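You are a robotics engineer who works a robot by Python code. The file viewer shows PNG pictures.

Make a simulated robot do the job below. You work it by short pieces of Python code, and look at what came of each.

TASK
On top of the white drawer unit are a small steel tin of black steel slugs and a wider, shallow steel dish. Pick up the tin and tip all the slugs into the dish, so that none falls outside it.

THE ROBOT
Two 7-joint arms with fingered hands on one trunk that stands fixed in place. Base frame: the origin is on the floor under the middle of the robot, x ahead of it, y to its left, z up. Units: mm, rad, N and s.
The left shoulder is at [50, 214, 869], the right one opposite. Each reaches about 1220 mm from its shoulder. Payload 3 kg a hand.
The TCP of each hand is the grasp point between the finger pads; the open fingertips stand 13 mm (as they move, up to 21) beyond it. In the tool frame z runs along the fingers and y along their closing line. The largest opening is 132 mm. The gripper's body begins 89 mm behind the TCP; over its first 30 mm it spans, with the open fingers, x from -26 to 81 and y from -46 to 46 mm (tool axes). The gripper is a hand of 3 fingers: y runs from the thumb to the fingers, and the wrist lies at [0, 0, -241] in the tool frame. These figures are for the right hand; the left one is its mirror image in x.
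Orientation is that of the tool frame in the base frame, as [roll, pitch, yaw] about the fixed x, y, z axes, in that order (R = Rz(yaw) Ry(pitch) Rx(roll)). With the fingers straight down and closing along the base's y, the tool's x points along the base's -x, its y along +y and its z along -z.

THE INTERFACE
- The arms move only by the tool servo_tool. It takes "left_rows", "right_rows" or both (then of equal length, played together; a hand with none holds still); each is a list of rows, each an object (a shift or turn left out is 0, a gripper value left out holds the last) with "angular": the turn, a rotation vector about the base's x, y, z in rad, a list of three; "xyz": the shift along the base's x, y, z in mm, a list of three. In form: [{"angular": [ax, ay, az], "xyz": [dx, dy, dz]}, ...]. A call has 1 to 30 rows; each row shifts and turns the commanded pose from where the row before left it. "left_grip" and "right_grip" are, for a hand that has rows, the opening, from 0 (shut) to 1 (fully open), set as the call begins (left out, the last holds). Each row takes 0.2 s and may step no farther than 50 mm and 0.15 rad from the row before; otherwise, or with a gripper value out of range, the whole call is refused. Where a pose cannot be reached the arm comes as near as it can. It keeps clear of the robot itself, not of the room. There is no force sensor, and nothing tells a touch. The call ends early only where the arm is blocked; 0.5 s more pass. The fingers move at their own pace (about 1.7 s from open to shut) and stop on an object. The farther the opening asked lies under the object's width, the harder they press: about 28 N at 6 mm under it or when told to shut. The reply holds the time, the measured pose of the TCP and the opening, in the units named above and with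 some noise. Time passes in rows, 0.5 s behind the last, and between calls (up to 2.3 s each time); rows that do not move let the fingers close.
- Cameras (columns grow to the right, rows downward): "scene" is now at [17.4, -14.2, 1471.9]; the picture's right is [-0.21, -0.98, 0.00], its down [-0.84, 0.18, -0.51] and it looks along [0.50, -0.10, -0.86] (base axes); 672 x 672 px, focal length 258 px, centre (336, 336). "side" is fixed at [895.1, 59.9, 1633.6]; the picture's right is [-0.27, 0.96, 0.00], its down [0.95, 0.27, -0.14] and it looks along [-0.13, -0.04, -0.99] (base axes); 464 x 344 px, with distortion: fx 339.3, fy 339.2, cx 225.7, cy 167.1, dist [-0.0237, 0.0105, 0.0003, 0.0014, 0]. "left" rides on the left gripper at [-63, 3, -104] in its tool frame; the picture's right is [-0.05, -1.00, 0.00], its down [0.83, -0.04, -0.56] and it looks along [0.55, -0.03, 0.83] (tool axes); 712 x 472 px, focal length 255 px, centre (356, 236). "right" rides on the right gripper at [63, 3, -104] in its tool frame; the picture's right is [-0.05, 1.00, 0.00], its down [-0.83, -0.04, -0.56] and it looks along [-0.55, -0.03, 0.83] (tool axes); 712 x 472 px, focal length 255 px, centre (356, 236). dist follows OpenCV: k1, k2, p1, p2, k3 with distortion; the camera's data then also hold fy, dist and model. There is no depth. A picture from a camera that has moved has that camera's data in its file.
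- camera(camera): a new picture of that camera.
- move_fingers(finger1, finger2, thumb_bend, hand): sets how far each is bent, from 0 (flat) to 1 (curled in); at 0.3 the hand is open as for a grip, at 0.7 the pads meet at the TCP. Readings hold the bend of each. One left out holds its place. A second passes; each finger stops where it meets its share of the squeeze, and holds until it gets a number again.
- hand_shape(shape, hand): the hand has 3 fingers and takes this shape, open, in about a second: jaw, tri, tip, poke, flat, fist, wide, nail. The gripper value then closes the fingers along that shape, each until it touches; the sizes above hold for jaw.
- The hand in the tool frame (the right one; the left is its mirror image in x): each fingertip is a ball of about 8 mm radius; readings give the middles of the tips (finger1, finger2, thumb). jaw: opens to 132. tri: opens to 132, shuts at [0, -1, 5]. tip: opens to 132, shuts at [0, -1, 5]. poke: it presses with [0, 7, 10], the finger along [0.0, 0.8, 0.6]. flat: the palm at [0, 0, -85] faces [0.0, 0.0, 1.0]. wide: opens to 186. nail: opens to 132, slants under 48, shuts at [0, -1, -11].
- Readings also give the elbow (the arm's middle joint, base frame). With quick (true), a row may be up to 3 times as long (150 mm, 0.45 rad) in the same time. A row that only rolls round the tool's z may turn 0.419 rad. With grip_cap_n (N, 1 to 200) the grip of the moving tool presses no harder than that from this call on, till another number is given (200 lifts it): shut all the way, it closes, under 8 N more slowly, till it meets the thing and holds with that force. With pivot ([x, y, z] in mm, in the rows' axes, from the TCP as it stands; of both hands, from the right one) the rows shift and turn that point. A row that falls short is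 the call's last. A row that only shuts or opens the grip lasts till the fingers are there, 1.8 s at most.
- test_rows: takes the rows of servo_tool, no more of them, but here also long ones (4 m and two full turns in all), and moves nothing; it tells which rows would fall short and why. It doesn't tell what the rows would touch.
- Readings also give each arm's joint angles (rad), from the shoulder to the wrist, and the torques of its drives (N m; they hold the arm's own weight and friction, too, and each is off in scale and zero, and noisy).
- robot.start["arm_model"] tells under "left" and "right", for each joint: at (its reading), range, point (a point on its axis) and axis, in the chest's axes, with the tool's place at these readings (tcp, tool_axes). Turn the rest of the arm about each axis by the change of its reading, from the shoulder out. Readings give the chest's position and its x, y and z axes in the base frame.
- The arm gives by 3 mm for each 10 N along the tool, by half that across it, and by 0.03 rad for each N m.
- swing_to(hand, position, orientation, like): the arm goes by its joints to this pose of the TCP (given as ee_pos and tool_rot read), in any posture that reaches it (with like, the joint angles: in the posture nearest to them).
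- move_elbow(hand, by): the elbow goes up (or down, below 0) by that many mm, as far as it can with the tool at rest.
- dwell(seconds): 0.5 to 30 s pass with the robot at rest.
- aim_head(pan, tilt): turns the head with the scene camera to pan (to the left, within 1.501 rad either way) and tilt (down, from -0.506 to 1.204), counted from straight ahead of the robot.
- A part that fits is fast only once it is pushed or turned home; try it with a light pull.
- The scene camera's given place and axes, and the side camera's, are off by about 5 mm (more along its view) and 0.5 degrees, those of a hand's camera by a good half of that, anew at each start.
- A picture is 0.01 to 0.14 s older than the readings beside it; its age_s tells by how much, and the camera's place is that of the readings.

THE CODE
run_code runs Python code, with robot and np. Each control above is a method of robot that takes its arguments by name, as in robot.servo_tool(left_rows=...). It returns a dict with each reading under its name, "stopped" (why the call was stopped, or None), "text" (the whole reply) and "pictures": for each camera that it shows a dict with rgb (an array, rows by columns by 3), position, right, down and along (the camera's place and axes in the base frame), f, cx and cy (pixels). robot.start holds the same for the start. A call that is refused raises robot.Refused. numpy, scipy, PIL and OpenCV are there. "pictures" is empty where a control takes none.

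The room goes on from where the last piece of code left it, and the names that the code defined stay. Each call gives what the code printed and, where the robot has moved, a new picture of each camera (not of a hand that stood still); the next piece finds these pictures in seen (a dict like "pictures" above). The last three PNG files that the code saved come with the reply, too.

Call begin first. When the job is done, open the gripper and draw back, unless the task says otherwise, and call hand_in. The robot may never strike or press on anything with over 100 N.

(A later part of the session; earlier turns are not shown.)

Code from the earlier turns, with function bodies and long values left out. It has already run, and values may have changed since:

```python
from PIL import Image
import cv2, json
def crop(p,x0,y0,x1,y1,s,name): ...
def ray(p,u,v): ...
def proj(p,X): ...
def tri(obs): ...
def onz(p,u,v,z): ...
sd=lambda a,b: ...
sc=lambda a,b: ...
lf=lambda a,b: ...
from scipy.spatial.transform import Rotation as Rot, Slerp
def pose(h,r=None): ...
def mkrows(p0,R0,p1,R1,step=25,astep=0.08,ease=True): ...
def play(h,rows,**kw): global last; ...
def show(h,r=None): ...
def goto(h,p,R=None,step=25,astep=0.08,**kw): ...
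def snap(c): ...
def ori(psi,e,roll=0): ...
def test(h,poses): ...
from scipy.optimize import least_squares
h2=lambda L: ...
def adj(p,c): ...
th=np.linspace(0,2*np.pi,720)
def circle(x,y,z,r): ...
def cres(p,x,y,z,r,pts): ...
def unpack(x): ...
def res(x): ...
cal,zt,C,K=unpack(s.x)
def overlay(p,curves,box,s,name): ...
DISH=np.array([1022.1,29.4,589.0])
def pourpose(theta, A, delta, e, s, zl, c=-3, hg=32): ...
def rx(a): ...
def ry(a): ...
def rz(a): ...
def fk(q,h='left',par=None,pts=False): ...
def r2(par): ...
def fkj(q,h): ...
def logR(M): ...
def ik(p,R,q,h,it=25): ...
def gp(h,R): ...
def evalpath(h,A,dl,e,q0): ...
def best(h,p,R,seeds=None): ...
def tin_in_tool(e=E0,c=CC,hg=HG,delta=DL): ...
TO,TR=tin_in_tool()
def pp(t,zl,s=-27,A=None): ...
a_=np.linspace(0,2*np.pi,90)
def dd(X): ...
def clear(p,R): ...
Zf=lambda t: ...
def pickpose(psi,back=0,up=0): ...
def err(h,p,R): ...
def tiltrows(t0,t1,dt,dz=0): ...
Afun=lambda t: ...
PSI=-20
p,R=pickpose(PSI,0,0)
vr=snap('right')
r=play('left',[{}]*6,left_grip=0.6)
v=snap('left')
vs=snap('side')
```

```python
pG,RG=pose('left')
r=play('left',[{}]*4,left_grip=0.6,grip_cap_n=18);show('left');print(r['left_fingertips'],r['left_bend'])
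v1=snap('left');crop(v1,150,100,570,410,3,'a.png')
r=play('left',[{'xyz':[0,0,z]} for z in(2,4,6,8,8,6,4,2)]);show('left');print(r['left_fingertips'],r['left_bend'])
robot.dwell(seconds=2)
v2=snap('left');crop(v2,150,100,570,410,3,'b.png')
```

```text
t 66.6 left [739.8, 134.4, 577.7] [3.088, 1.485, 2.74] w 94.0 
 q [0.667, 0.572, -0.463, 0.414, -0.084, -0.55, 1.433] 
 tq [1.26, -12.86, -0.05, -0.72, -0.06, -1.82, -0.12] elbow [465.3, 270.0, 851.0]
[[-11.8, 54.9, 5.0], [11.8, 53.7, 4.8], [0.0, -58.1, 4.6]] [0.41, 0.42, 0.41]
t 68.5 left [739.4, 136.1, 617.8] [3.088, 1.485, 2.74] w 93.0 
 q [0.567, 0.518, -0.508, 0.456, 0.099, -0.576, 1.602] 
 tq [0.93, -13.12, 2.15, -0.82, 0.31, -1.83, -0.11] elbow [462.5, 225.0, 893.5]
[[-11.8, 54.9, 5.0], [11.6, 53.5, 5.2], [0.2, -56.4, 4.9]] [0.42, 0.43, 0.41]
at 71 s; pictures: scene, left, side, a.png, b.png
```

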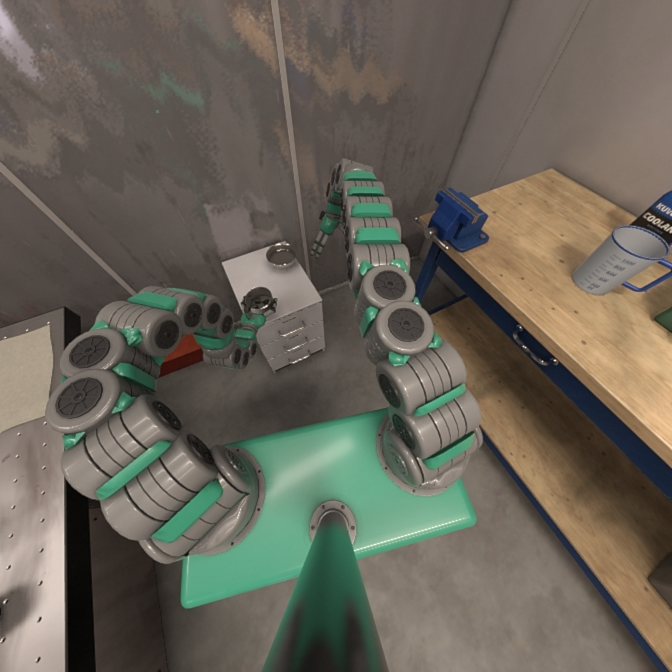

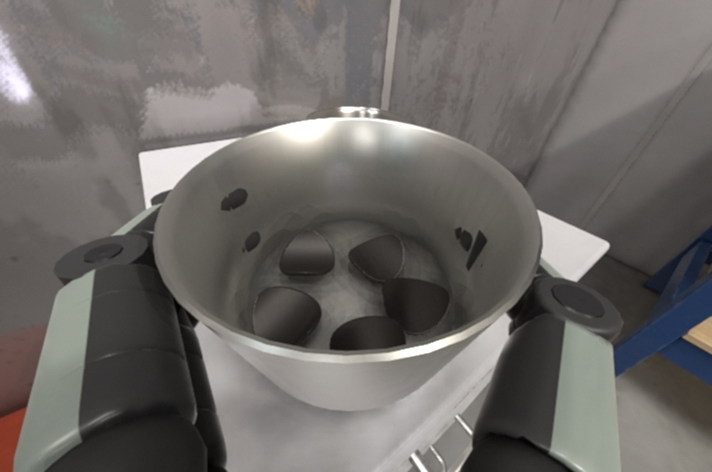

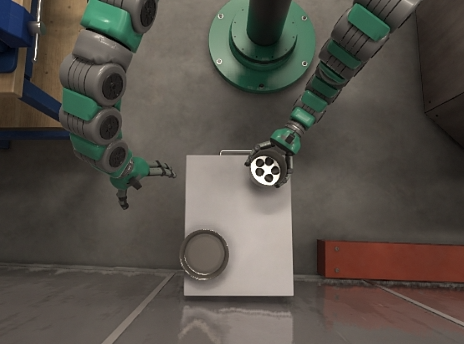

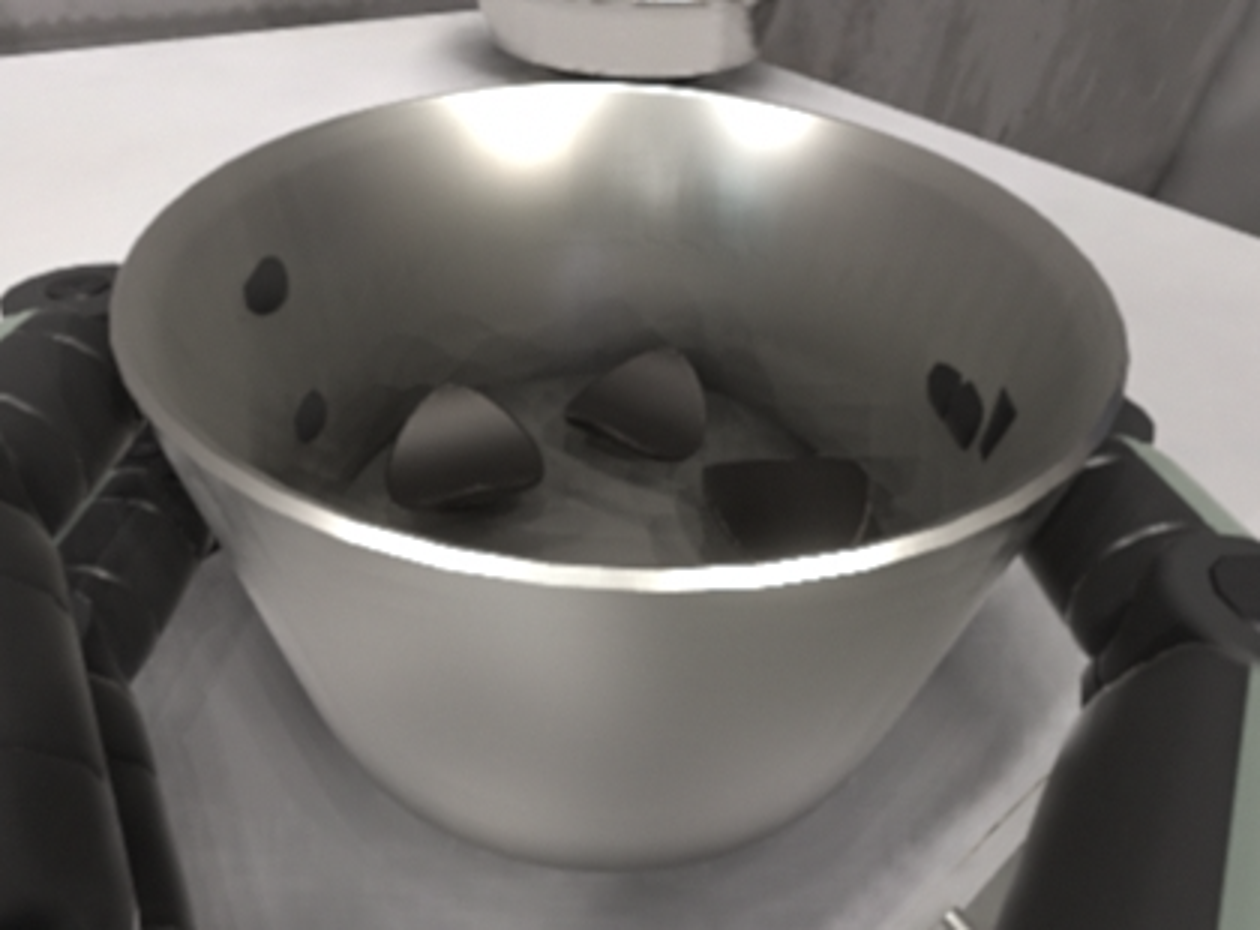

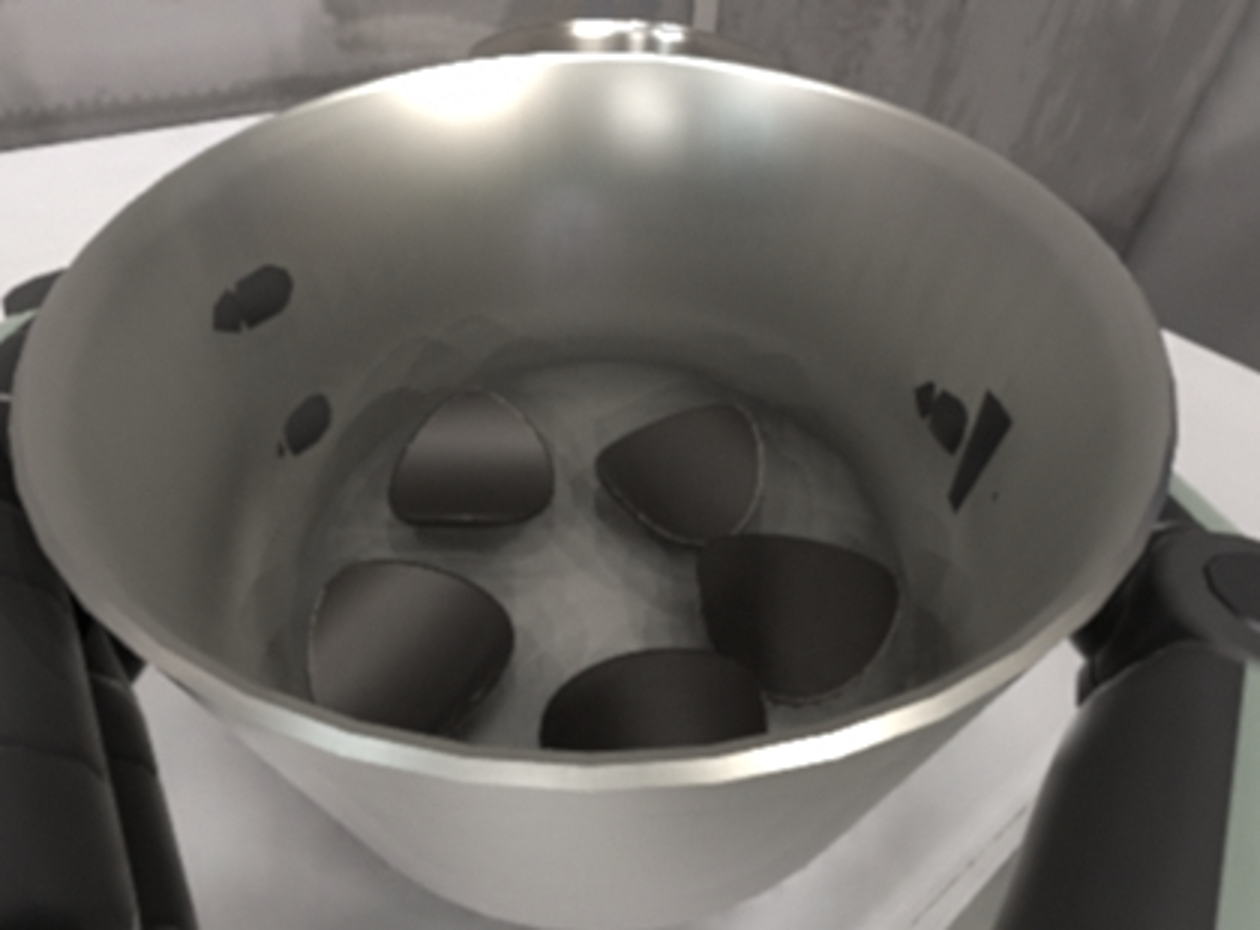

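```python
def toolcam(v):
    q=adj(v,cal);p,R=v['tool'];o=dict(q);o['position']=R.inv().apply(q['position']-p)
    for k in('right','down','along'):o[k]=R.inv().apply(q[k])
    return o
TC=toolcam(v1);print({k:TC[k] for k in('position','right','down','along')},v1['tool'][0],v2['tool'][0])
def rimfit(pts,r=None,x0=None):
    def geo(x):
        Rr=Rot.from_rotvec([0,x[3],x[4]])
        return x[:3],Rr
    def fr(x):
        c,Rr=geo(x);rr=RR if r is None else r
        X=c+Rr.apply(np.c_[0*th,rr*np.cos(th),rr*np.sin(th)]);U=proj(TC,X)
        o=[]
        for u in pts:
            i=np.argmin(np.linalg.norm(U[:-1]-u,axis=1));t=U[i+1]-U[i];t/=np.linalg.norm(t);e=u-U[i];o.append(e[0]*t[1]-e[1]*t[0])
        return o
    f=least_squares(fr,[-27,0,-8,0.08,0] if x0 is None else x0,x_scale=[1,1,1,.02,.02],loss='soft_l1')
    c,Rr=geo(f.x);return c,Rr.apply([-1,0,0]),np.abs(f.fun).max(),f.x
cp=lambda L:np.array(L)/3+[150,100]
RR=55.3
p1=cp([(111,320),(200,185),(440,97),(600,82),(850,115),(1050,215),(1128,360),(1070,475),(900,560),(660,595),(400,560),(200,460)])
p2=cp([(12,420),(68,270),(270,115),(450,60),(600,50),(800,80),(1000,160),(1130,265),(1177,430),(1140,560),(1030,665),(800,765),(600,792),(400,770),(200,690),(60,570)])
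for p_ in(p1,p2):print(rimfit(p_))
print('planned',TO+TR.apply([0,0,60]),TR.apply([0,0,1]))
def tincurves(c,u):
    a=np.cross(u,[0,1,0]);a/=np.linalg.norm(a);b=np.cross(u,a)
    ring=lambda cc,r:cc+r*np.outer(np.cos(th),a)+r*np.outer(np.sin(th),b)
    return [ring(c,RR),ring(c-60*u,49.5)]
c2,u2,_,x2=rimfit(p2)
o=dict(TC);o['rgb']=v2['rgb'];overlay(o,tincurves(c2,u2),(130,100,570,430),3,'a.png')
vr=snap('right');Image.fromarray(vr['rgb'][130:360,480:712][::-1,::-1]).resize((928,920),Image.BICUBIC).save('b.png')
vs=snap('side');crop(vs,220,100,340,220,8,'c.png')
```

```text
{'position': array([-61.917,   5.247, -99.81 ]), 'right': array([-0.048, -0.999,  0.001]), 'down': array([ 0.83 , -0.041, -0.556]), 'along': array([ 0.555, -0.026,  0.831])} [739.8 134.4 577.7] [739.4 136.1 617.8]
(array([-28.886,   2.606,  -9.311]), array([-0.995,  0.015, -0.099]), np.float64(1.447931150344426), array([-28.886,   2.606,  -9.311,  -0.099,  -0.015]))
(array([-30.559,   5.328, -21.6  ]), array([-0.98 ,  0.034, -0.195]), np.float64(1.6240354745172263), array([-30.559,   5.328, -21.6  ,  -0.196,  -0.034]))
planned [-26.374   0.     -8.33 ] [-0.996  0.    -0.087]
at 71 s; pictures: a.png, b.png, c.png
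```

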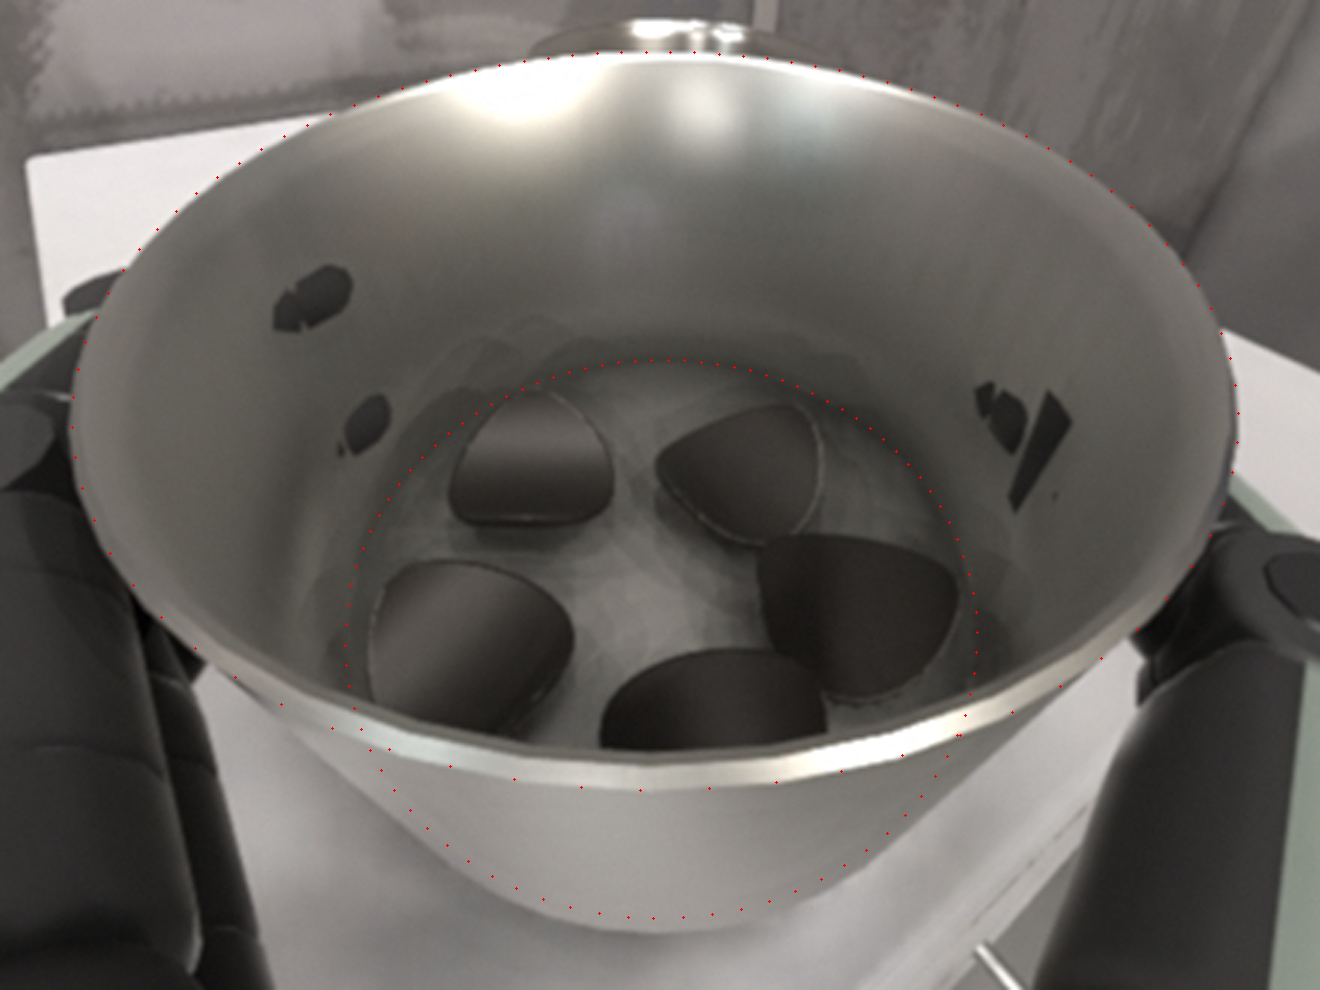

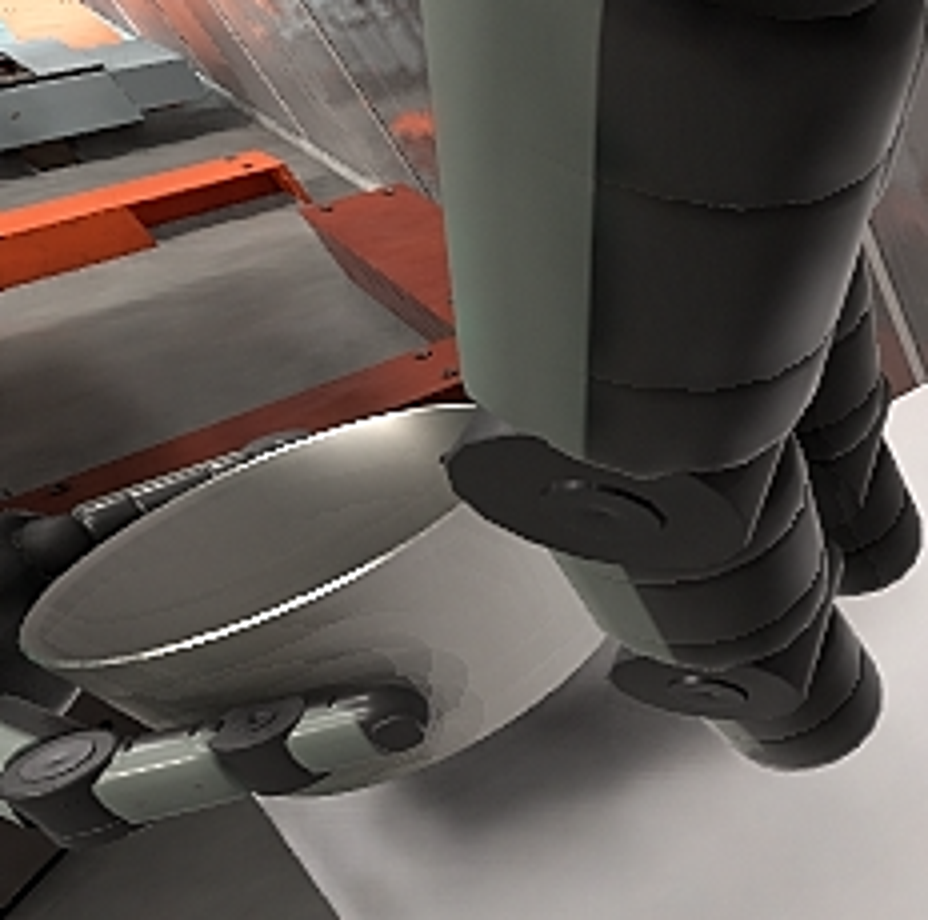

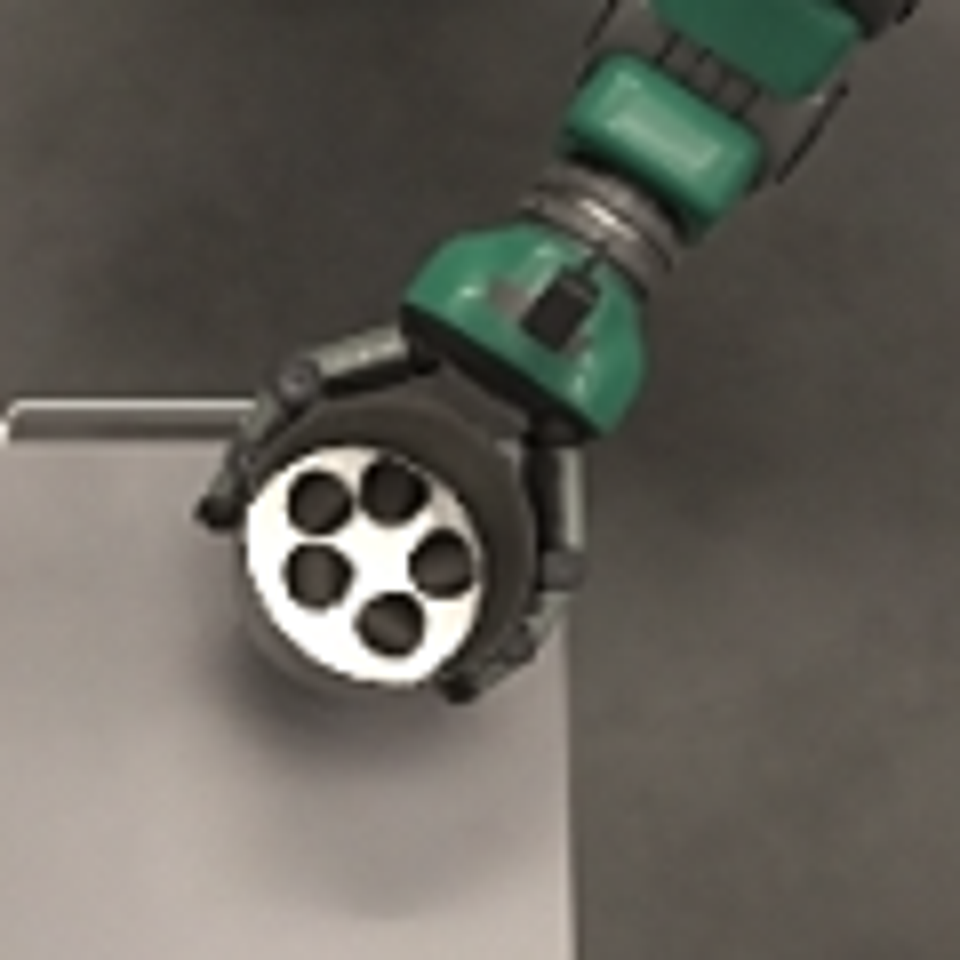

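```python
def autorim(v,x0):
    g=cv2.GaussianBlur(v['rgb'].astype(np.float32).mean(2),(0,0),0.7)
    return g
r=robot.dwell(seconds=6);last=r;show('left');print(r['left_fingertips'],r['left_bend'])
v3=snap('left');o=dict(TC);o['rgb']=v3['rgb'];overlay(o,tincurves(c2,u2),(130,100,570,430),3,'a.png')
```

```text
t 76.5 left [739.5, 135.8, 617.9] [3.089, 1.483, 2.739] w 92.9 
 q [0.567, 0.518, -0.51, 0.456, 0.101, -0.576, 1.602] 
 tq [1.22, -13.63, 2.21, -1.28, 0.29, -2.0, -0.08] elbow [462.5, 225.0, 893.5]
[[-12.2, 53.2, 4.7], [11.6, 53.5, 5.2], [0.2, -56.4, 4.9]] [0.42, 0.43, 0.41]
at 77 s; pictures: scene, side, a.png
```

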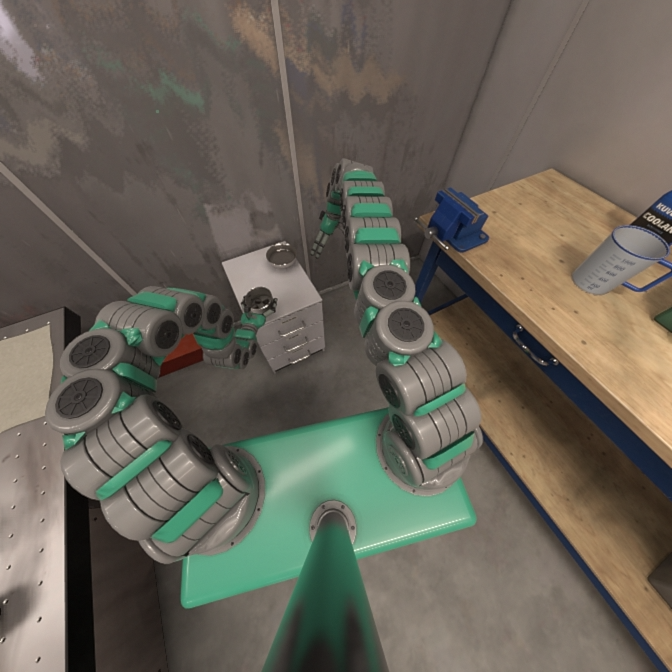

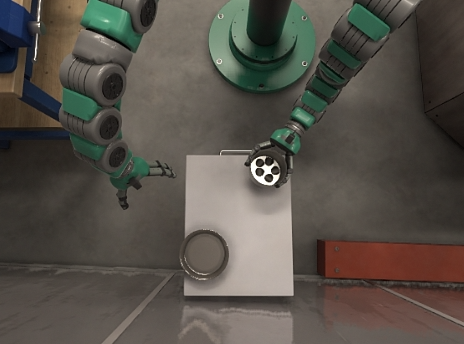

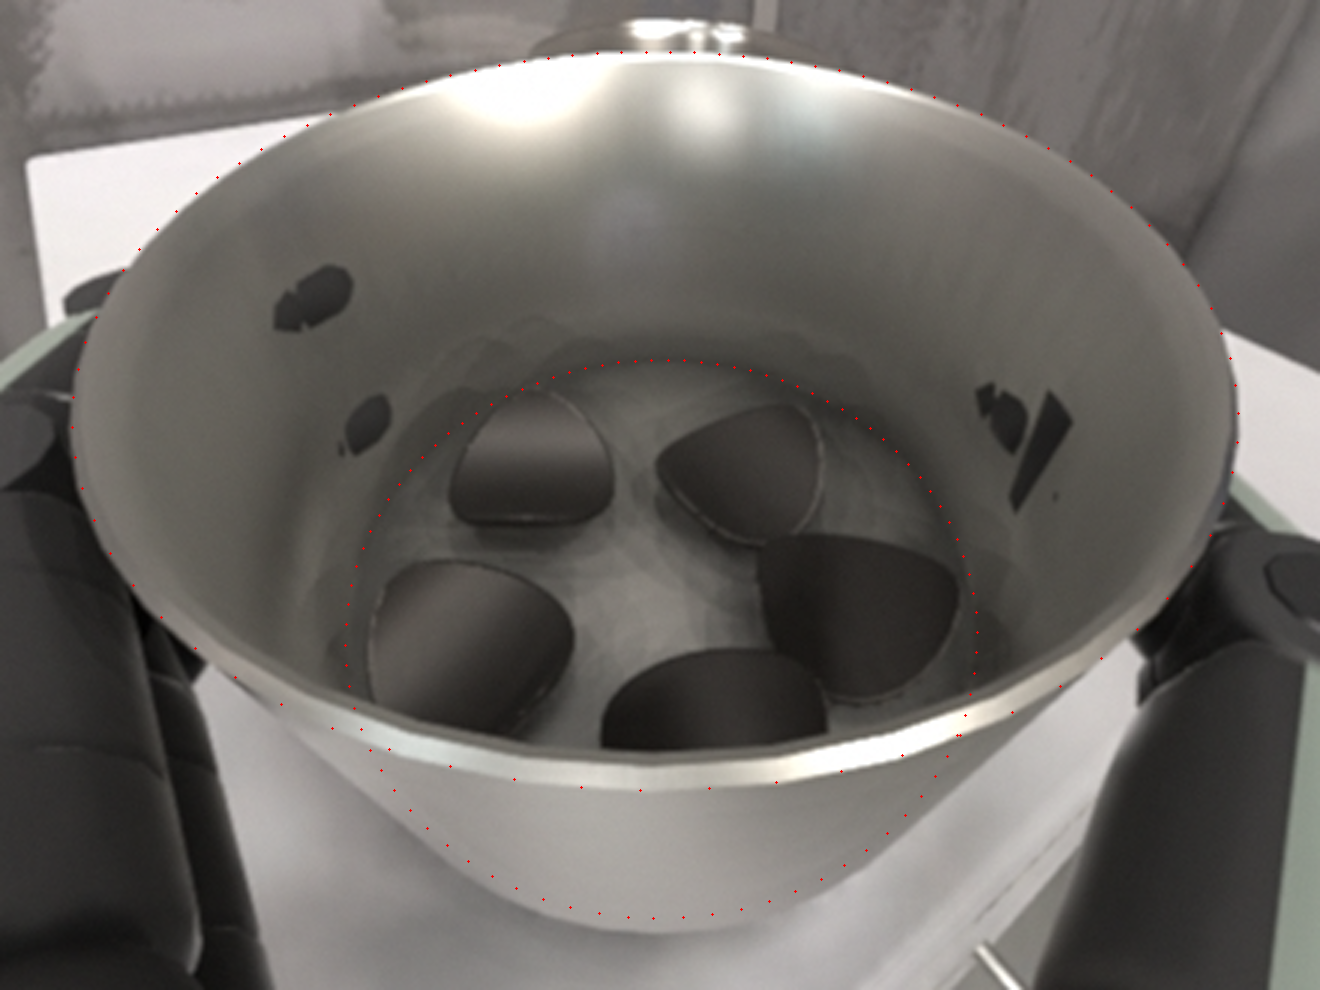

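```python
def set_hand(c,u,delta):
    global TO,TR
    z=np.array([0,0,1.]);f_=z-u*(z@u);f_/=np.linalg.norm(f_);g=np.cross(u,f_);d=np.radians(delta)
    ex=np.cos(d)*f_-np.sin(d)*g
    TR=Rot.from_matrix(np.c_[ex,np.cross(u,ex),u]);TO=c-60*u
FP=[];FR=[]
for x,sg,ty in[(0,-1,57),(12,1,54),(-12,1,54)]:
    ch=np.array([[x,sg*ty,5],[x,sg*(ty+7),-18],[x,sg*62,-50],[x,sg*28,-92]])
    for i,rr in enumerate([9,11,12]):
        for k in np.linspace(0,1,8):FP.append(ch[i]*(1-k)+ch[i+1]*k);FR.append(rr)
for x in(-28,28):
    for y in(-46,0,46):
        for z in(-85,-138):FP.append([x,y,z]);FR.append(0)
for x in (-40,-55,-66):FP.append([x,3,-112]);FR.append(22)
for z in(-180,-241,-300):FP.append([0,0,z]);FR.append(55)
FP=np.array(FP,float);FR=np.array(FR)
As=list(range(-60,31,10))
for dl in(-25,-35,-42):
    set_hand(c2,u2,dl)
    print('delta',dl,'cols A',As)
    for th_,z in[(0,670),(40,648),(70,618),(90,600),(105,592),(120,588),(135,588),(145,588)]:
        row=[]
        for A in As:
            p,R=pp(th_,z,-27,A);row.append(best('left',p,R)[0])
        print('%4d'%th_,' '.join('%6.2f'%x if x<2 else '%6d'%x for x in row),' clear %.1f %.1f'%clear(p,R))
```

```text
delta -25 cols A [-60, -50, -40, -30, -20, -10, 0, 10, 20, 30]
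   0    316    278    237    206    176    141     21   0.92   0.89   0.88  clear 21.0 42.6
  40    244    212    172    124     79   0.94   0.85   0.81   0.80   0.82  clear 17.1 25.5
  70    194    149    110     63   0.96   0.88   0.86   0.86   0.89   1.00  clear 15.0 4.9
  90    143    111     90     17   0.93   0.91   0.92   0.99     91    117  clear 14.7 -3.0
 105    139    110     54   0.97   0.94   0.96     47     89    128    154  clear 18.7 -2.5
 120    122     55      9   0.97   0.98     64     93    139    167    196  clear 25.9 2.2
 135    126     73     24     16     74     92    149    179    211    229  clear 30.0 10.7
 145    109     76     71     80    106    141    205    233    232    251  clear 28.4 8.9
delta -35 cols A [-60, -50, -40, -30, -20, -10, 0, 10, 20, 30]
   0    343    306    266    220    185    168     88   0.96   0.89   0.87  clear 21.0 41.0
  40    256    226    183    135     92     46   0.86   0.80   0.77   0.77  clear 17.1 24.7
  70    192    160    114     67     14   0.90   0.85   0.84   0.86   0.92  clear 15.0 5.8
  90    141     99     78     47   0.94   0.91   0.93     23     57     83  clear 14.7 -1.3
 105    111     66     18   0.95   0.94   0.98     36     77    102    142  clear 18.7 0.0
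 120     88     18   0.95   0.95   0.99     67    111    128    147    172  clear 25.9 5.9
 135     43   0.98   0.96   0.99     65    157    148    178    200    217  clear 30.0 13.7
 145     64   1.00   1.00     71    123    195    204    209    231    247  clear 28.4 13.9
delta -42 cols A [-60, -50, -40, -30, -20, -10, 0, 10, 20, 30]
   0    362    325    286    237    198    188    162     29   0.91   0.87  clear 21.0 39.4
  40    266    233    196    152     98     63   0.91   0.81   0.77   0.75  clear 17.1 25.4
  70    195    161    125     88     44   0.99   0.88   0.85   0.86   0.91  clear 15.0 6.2
  90    138    104     73     42     25   0.99      2     35     53     85  clear 14.7 -0.2
 105     87     69     10   1.00      7     39     63     76    108    143  clear 18.7 1.4
 120     73   0.98   0.95   0.96     66     74     99    138    166    187  clear 25.9 7.3
 135   0.97   0.94   0.95     21     92    122    143    166    214    237  clear 30.0 16.8
 145   0.98   0.97   1.00     53    152    176    176    195    224    248  clear 28.4 17.3
at 77 s; pictures: none, as the robot has not moved
```

```python
set_hand(c2,u2,-36)
Afun=lambda t:np.interp(t,[0,40,70,90,105,120,135,150],[24,14,0,-12,-23,-34,-43,-49])
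def pp(t,zl,s=-27,A=None,lat=0):
    A=Afun(t) if A is None else A
    Rz_=Rot.from_euler('z',A,degrees=True);Rt=Rz_*Rot.from_euler('x',t,degrees=True)
    o=np.r_[DISH[:2]+Rz_.apply([lat,-s,0])[:2],zl]-Rt.apply([0,-55.3,60])
    R=Rt*TR.inv();return o-R.apply(TO),R
TINP=np.array([[r*np.cos(a),r*np.sin(a),z] for z,r in zip(np.linspace(0,60,13),np.linspace(51,55.5,13)) for a in a_])
for s_,lat in[(-27,0),(-20,0),(-14,0),(-20,5),(-20,-8)]:
    row=[]
    for t in(70,80,90,100,110,120,130,140):
        z=640
        while z>570 and min(clear(*pp(t,z-2,s_,lat=lat)))>6:z-=2
        row.append('%d:%d(%.2f)'%(t,z,best('left',*pp(t,z,s_,lat=lat))[0]))
    print(s_,lat,' '.join(row))
```

```text
-27 0 70:618(0.85) 80:614(0.88) 90:608(0.90) 100:602(0.92) 110:596(0.93) 120:588(0.94) 130:582(0.96) 140:576(2.36)
-20 0 70:614(0.86) 80:610(0.89) 90:604(0.91) 100:598(0.92) 110:592(0.93) 120:586(0.93) 130:578(0.96) 140:572(1.00)
-14 0 70:612(0.87) 80:606(0.90) 90:602(0.91) 100:594(0.93) 110:588(0.93) 120:582(0.93) 130:576(0.95) 140:572(0.99)
-20 5 70:612(0.88) 80:608(0.91) 90:604(0.94) 100:598(0.95) 110:590(0.96) 120:584(0.96) 130:576(0.98) 140:570(29.18)
-20 -8 70:616(0.83) 80:612(0.85) 90:606(0.87) 100:600(0.88) 110:594(0.89) 120:588(0.90) 130:582(0.93) 140:576(0.97)
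at 77 s; pictures: none, as the robot has not moved
```

```python
SS,LAT=-20,-4
Zf=lambda t:np.interp(t,[0,20,40,60,70,80,90,100,110,120,130,150],[676,668,652,632,622,614,608,602,596,590,586,586])
PP=lambda t,dz=0:pp(t,Zf(t)+dz,SS,lat=LAT)
r=play('left',[{}]*5,left_grip=0.6,grip_cap_n=25);show('left');print(r['left_fingertips'])
def look(name='a.png'):
    v=snap('left');o=dict(TC);o['rgb']=v['rgb'];overlay(o,tincurves(c2,u2),(130,20,640,430),2,name);return v
look()
for t in range(0,151,10):
    p,R=PP(t);print(t,p.round(),np.round(clear(p,R),1),R.apply([0,0,1]).round(2))
p0,R0=pose('left')
print(test('left',[(p0+[0,0,50],R0),([860,115,680],PP(0)[1])]+[PP(t) for t in range(0,146,5)][:28]))
```

```text
t 77.6 left [739.5, 135.8, 617.9] [3.089, 1.485, 2.74] w 93.1 
 q [0.567, 0.518, -0.508, 0.456, 0.101, -0.576, 1.602] 
 tq [1.51, -13.5, 1.53, -1.12, 0.28, -1.97, -0.12] elbow [462.5, 225.0, 893.5]
[[-12.2, 53.2, 4.7], [11.6, 53.5, 5.2], [0.5, -55.5, 4.0]]
0 [1002.   89.  642.] [27.  46.6] [ 0.96 -0.2  -0.19]
10 [1002.   95.  646.] [28.6 43.8] [ 0.93 -0.21 -0.29]
20 [1004.   99.  650.] [29.4 40.8] [ 0.91 -0.19 -0.38]
30 [1007.  102.  652.] [26.  34.8] [ 0.88 -0.16 -0.46]
40 [1010.  104.  653.] [22.9 29.7] [ 0.85 -0.12 -0.52]
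50 [1016.  103.  653.] [18.7 23.4] [ 0.82 -0.09 -0.57]
60 [1022.  101.  652.] [16.8 17.9] [ 0.8  -0.05 -0.6 ]
70 [1028.   96.  651.] [16.8 12.3] [ 0.79 -0.01 -0.61]
80 [1034.   90.  650.] [19.3  9.4] [ 0.8   0.01 -0.6 ]
90 [1039.   81.  651.] [22.9  8.9] [ 0.82  0.03 -0.58]
100 [1043.   71.  650.] [26.   9.2] [ 0.85  0.01 -0.53]
110 [1044.   60.  648.] [28.8 10. ] [ 0.88 -0.02 -0.48]
120 [1043.   50.  644.] [30.7  9.9] [ 0.91 -0.07 -0.4 ]
130 [1039.   40.  641.] [27.1 11.5] [ 0.94 -0.11 -0.32]
140 [1033.   32.  640.] [25.2 16.2] [ 0.96 -0.16 -0.22]
150 [1026.   25.  637.] [22.  19.2] [ 0.97 -0.21 -0.12]
every row is in reach
left fingertips at the last pose, as now bent (base frame): [[1039.0, -18.0, 659.0], [1046.0, -4.0, 678.0], [1039.0, 80.0, 610.0]]
at 78 s; pictures: scene, side, a.png
```

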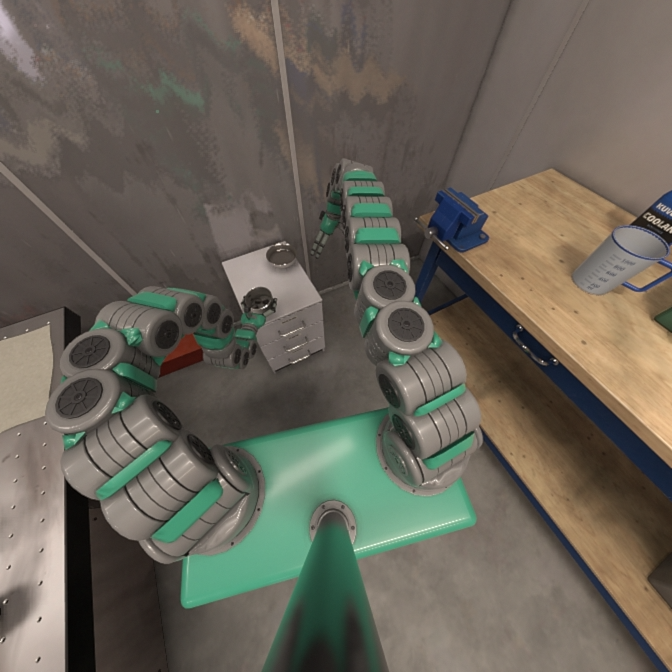

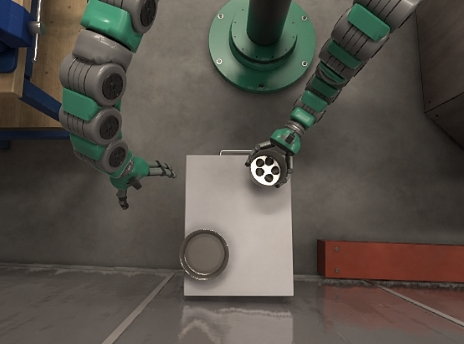

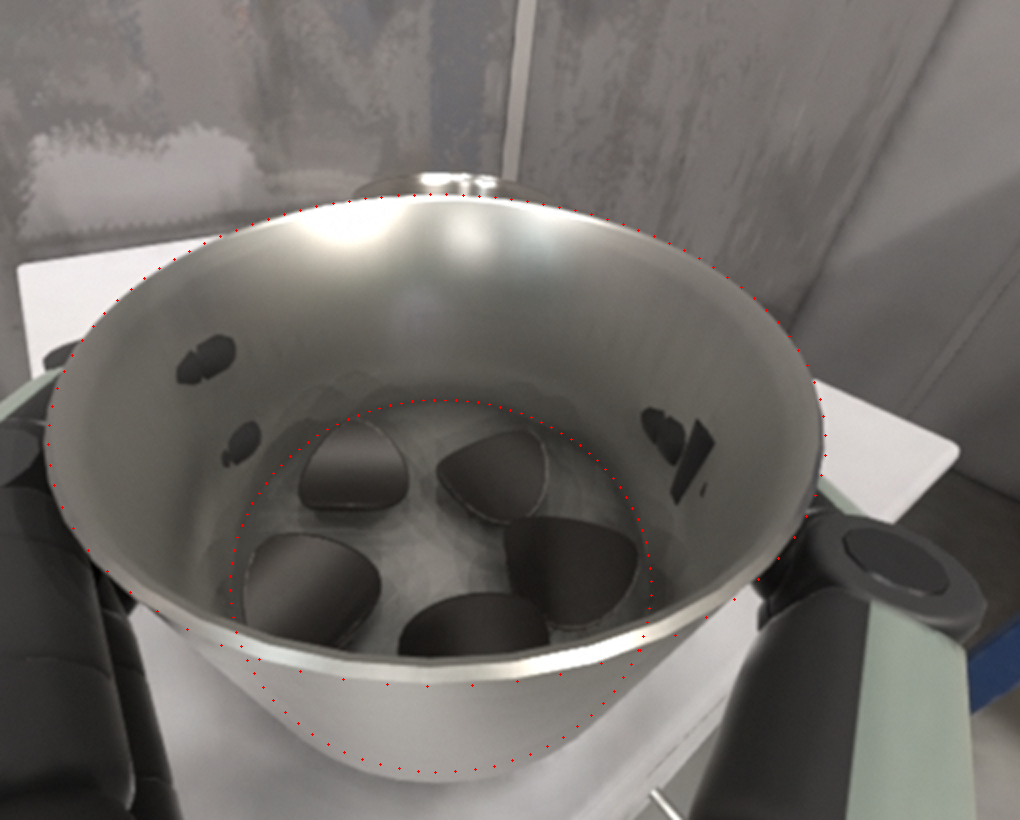

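```python
def tiltrows(t0,t1,dt,dz=0):
    n=int(np.ceil(abs(t1-t0)/dt));w=np.r_[0.5,np.ones(max(n-1,0)),0.5];ts=t0+(t1-t0)*np.r_[0,np.cumsum(w)]/w.sum()
    Ps=[PP(t,dz) for t in ts]
    return [{'xyz':(b[0]-a[0]).tolist(),'angular':(b[1]*a[1].inv()).as_rotvec().tolist()} for a,b in zip(Ps,Ps[1:])]
p0,R0=pose('left')
goto('left',p0+[15,-3,45],ori(-18,11),step=8,astep=0.02)
p,R=PP(0,12);goto('left',p,R,step=14,astep=0.03)
p,R=PP(0);goto('left',p,R,step=4);print(err('left',p,R))
look('a.png')
r=play('left',tiltrows(0,40,2));show('left');print(err('left',*PP(40)))
look('b.png')
def lookr(name='c.png'):
    v=snap('right');Image.fromarray(v['rgb'][170:370,250:500][::-1,::-1]).resize((1250,1000),Image.BICUBIC).save(name);return v
lookr();
```

```text
t 79.5 left [754.3, 131.3, 663.2] [-3.121, 1.384, 2.848] w 93.1 
 q [0.333, 0.442, -0.501, 0.506, 0.284, -0.541, 1.866] 
 tq [0.44, -15.38, 4.38, -0.32, 1.0, -1.94, -0.15] elbow [463.2, 155.3, 961.9]
t 84.0 left [1002.6, 91.2, 654.6] [2.955, 1.365, 2.742] w 93.0 
 q [0.3, 0.592, -0.262, 0.178, 0.042, -0.229, 1.401] 
 tq [-0.01, -20.05, -2.18, -4.27, 0.07, -1.93, -0.16] elbow [564.4, 202.7, 889.9]
t 85.6 left [1003.3, 88.1, 640.9] [2.988, 1.376, 2.781] w 93.0 
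 q [0.243, 0.599, -0.223, 0.176, 0.007, -0.239, 1.436] 
 tq [1.62, -20.94, -0.44, -5.26, 0.14, -1.95, -0.14] elbow [562.9, 197.1, 874.9]
(array([ 1.5, -1.1, -0.8]), array([-0.005, -0.002,  0.006]))
t 90.3 left [1010.0, 103.3, 652.3] [2.334, 0.719, 2.002] w 93.0 
 q [-0.073, 0.529, -0.024, 0.188, -0.028, -0.073, 0.904] 
 tq [1.21, -23.06, 2.04, -4.67, 0.3, -1.75, -0.1] elbow [585.6, 156.1, 969.2]
(array([ 0.4, -0.2, -1. ]), array([0.001, 0.   , 0.004]))
at 90 s; pictures: scene, left, side, a.png, b.png, c.png
```

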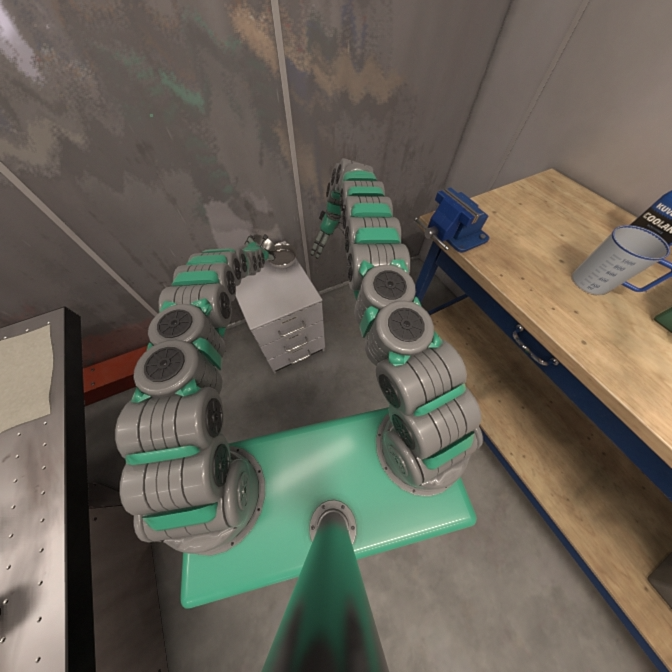

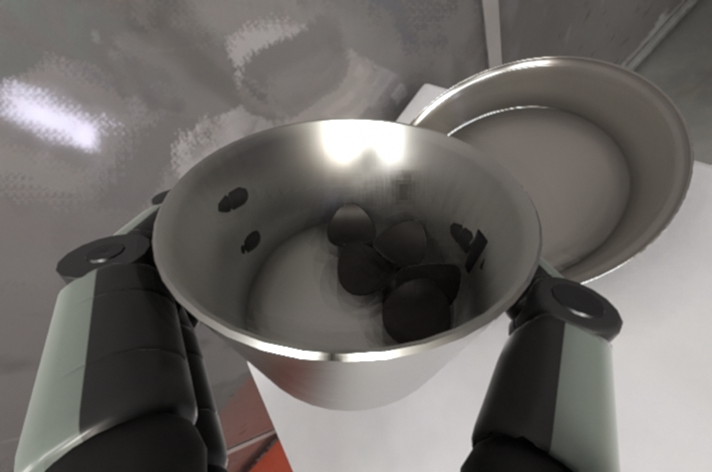

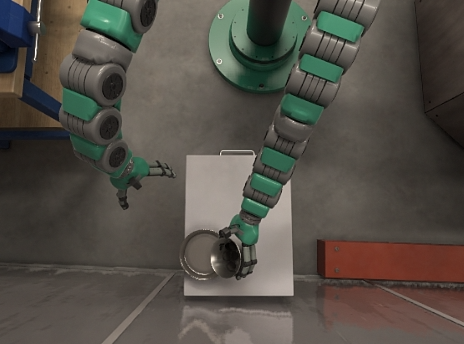

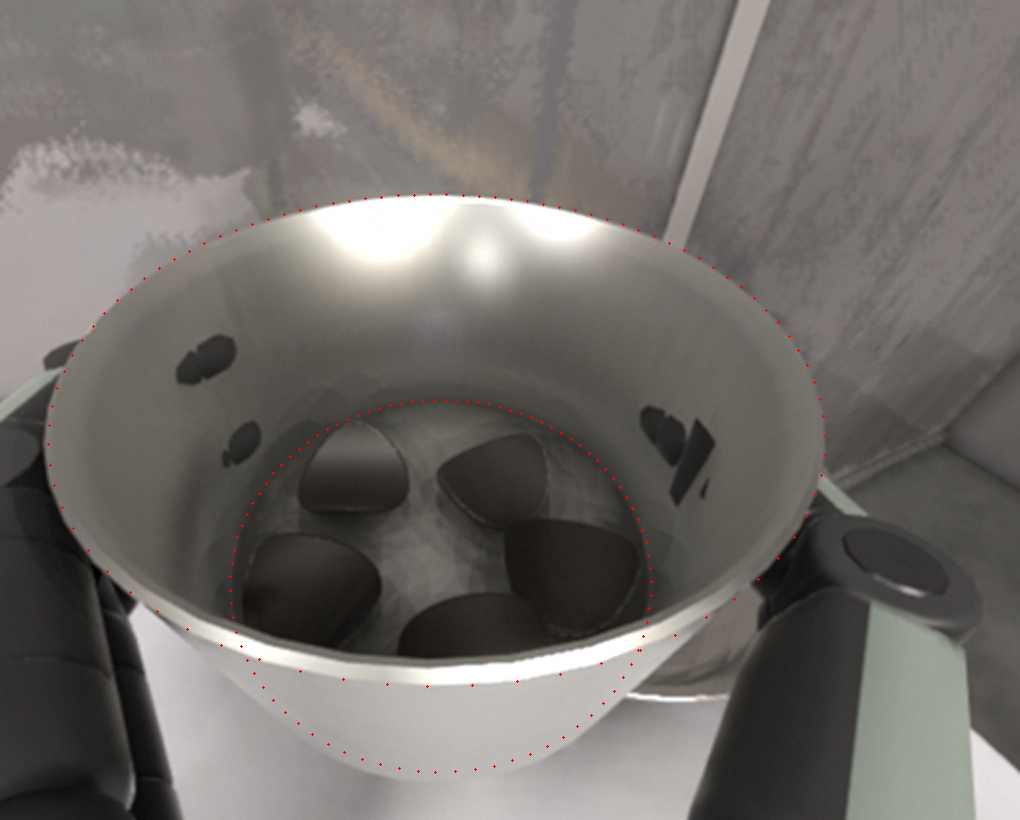

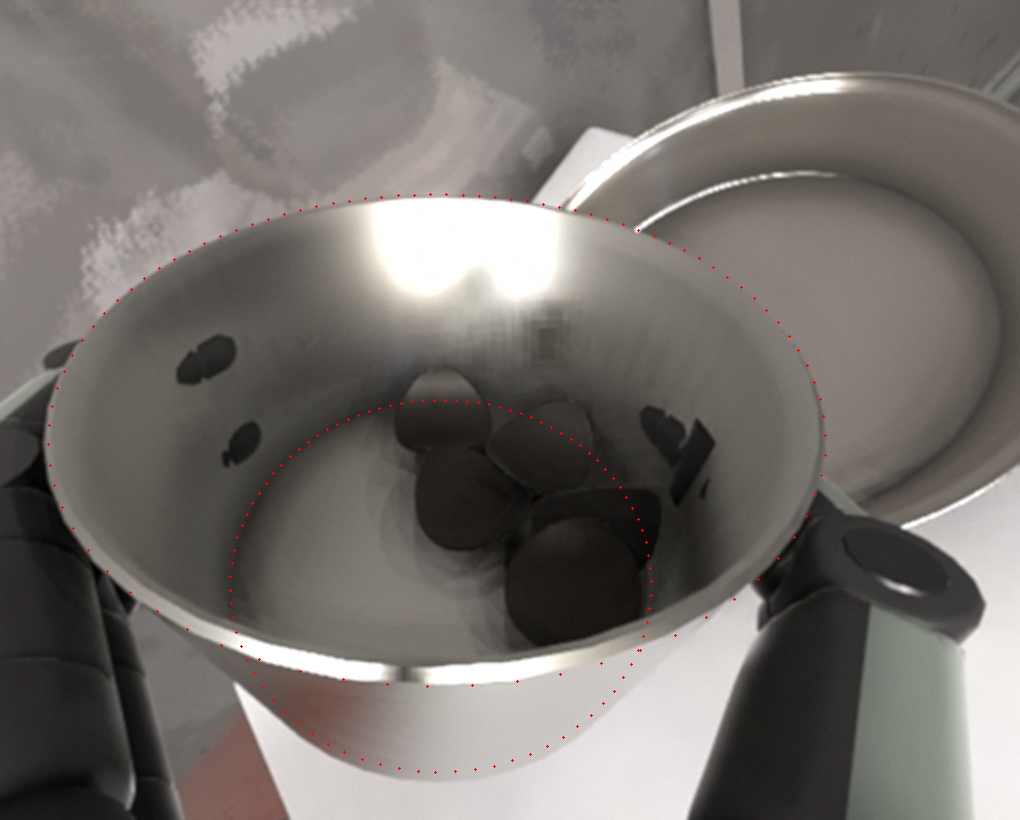

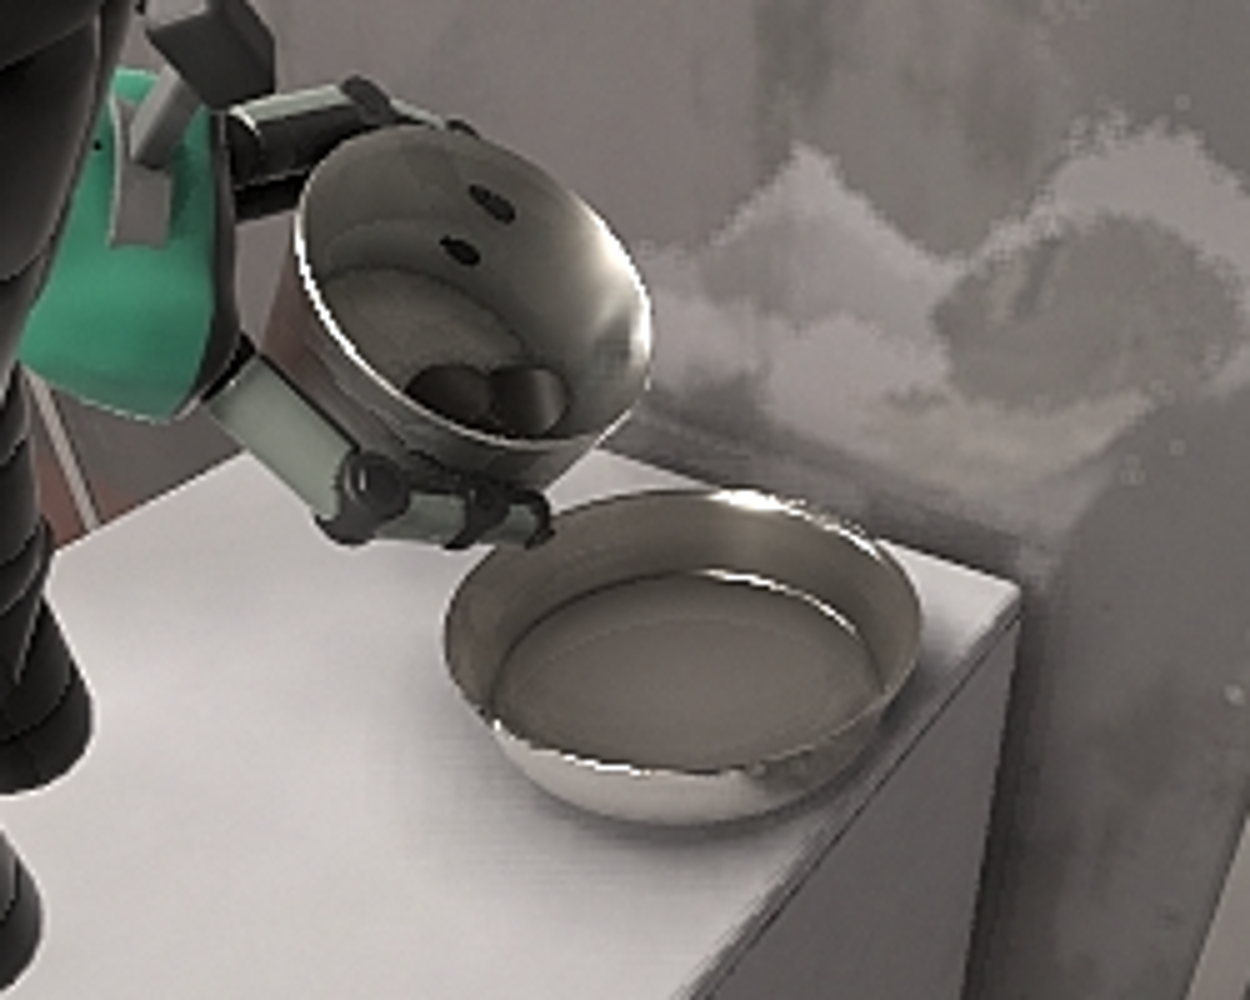

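```python
r=play('left',tiltrows(40,75,1.4));show('left');print(err('left',*PP(75)))
def lookd(name='a.png'):
    v=snap('left');p,R=v['tool']
    cs=[p+R.apply(c) for c in tincurves(c2,u2)[:1]]+[circle(*K['dishrim']),np.array([[*DISH[:2],557]])]
    overlay(adj(v,cal),cs,(130,0,712,430),2,name);return v
lookd();lookr('b.png');vs=snap('side');crop(vs,160,190,280,310,8,'c.png')
```

```text
t 95.8 left [1032.9, 92.1, 651.1] [2.221, 0.117, 1.662] w 93.0 
 q [-0.351, 0.578, 0.126, 0.079, -0.316, 0.063, 0.553] 
 tq [0.73, -23.2, 2.38, -5.03, 0.12, -1.49, -0.05] elbow [582.7, 108.1, 939.3]
(array([ 1.6, -1.2,  0.5]), array([-0.   , -0.008,  0.006]))
at 96 s; pictures: scene, left, side, a.png, b.png, c.png
```

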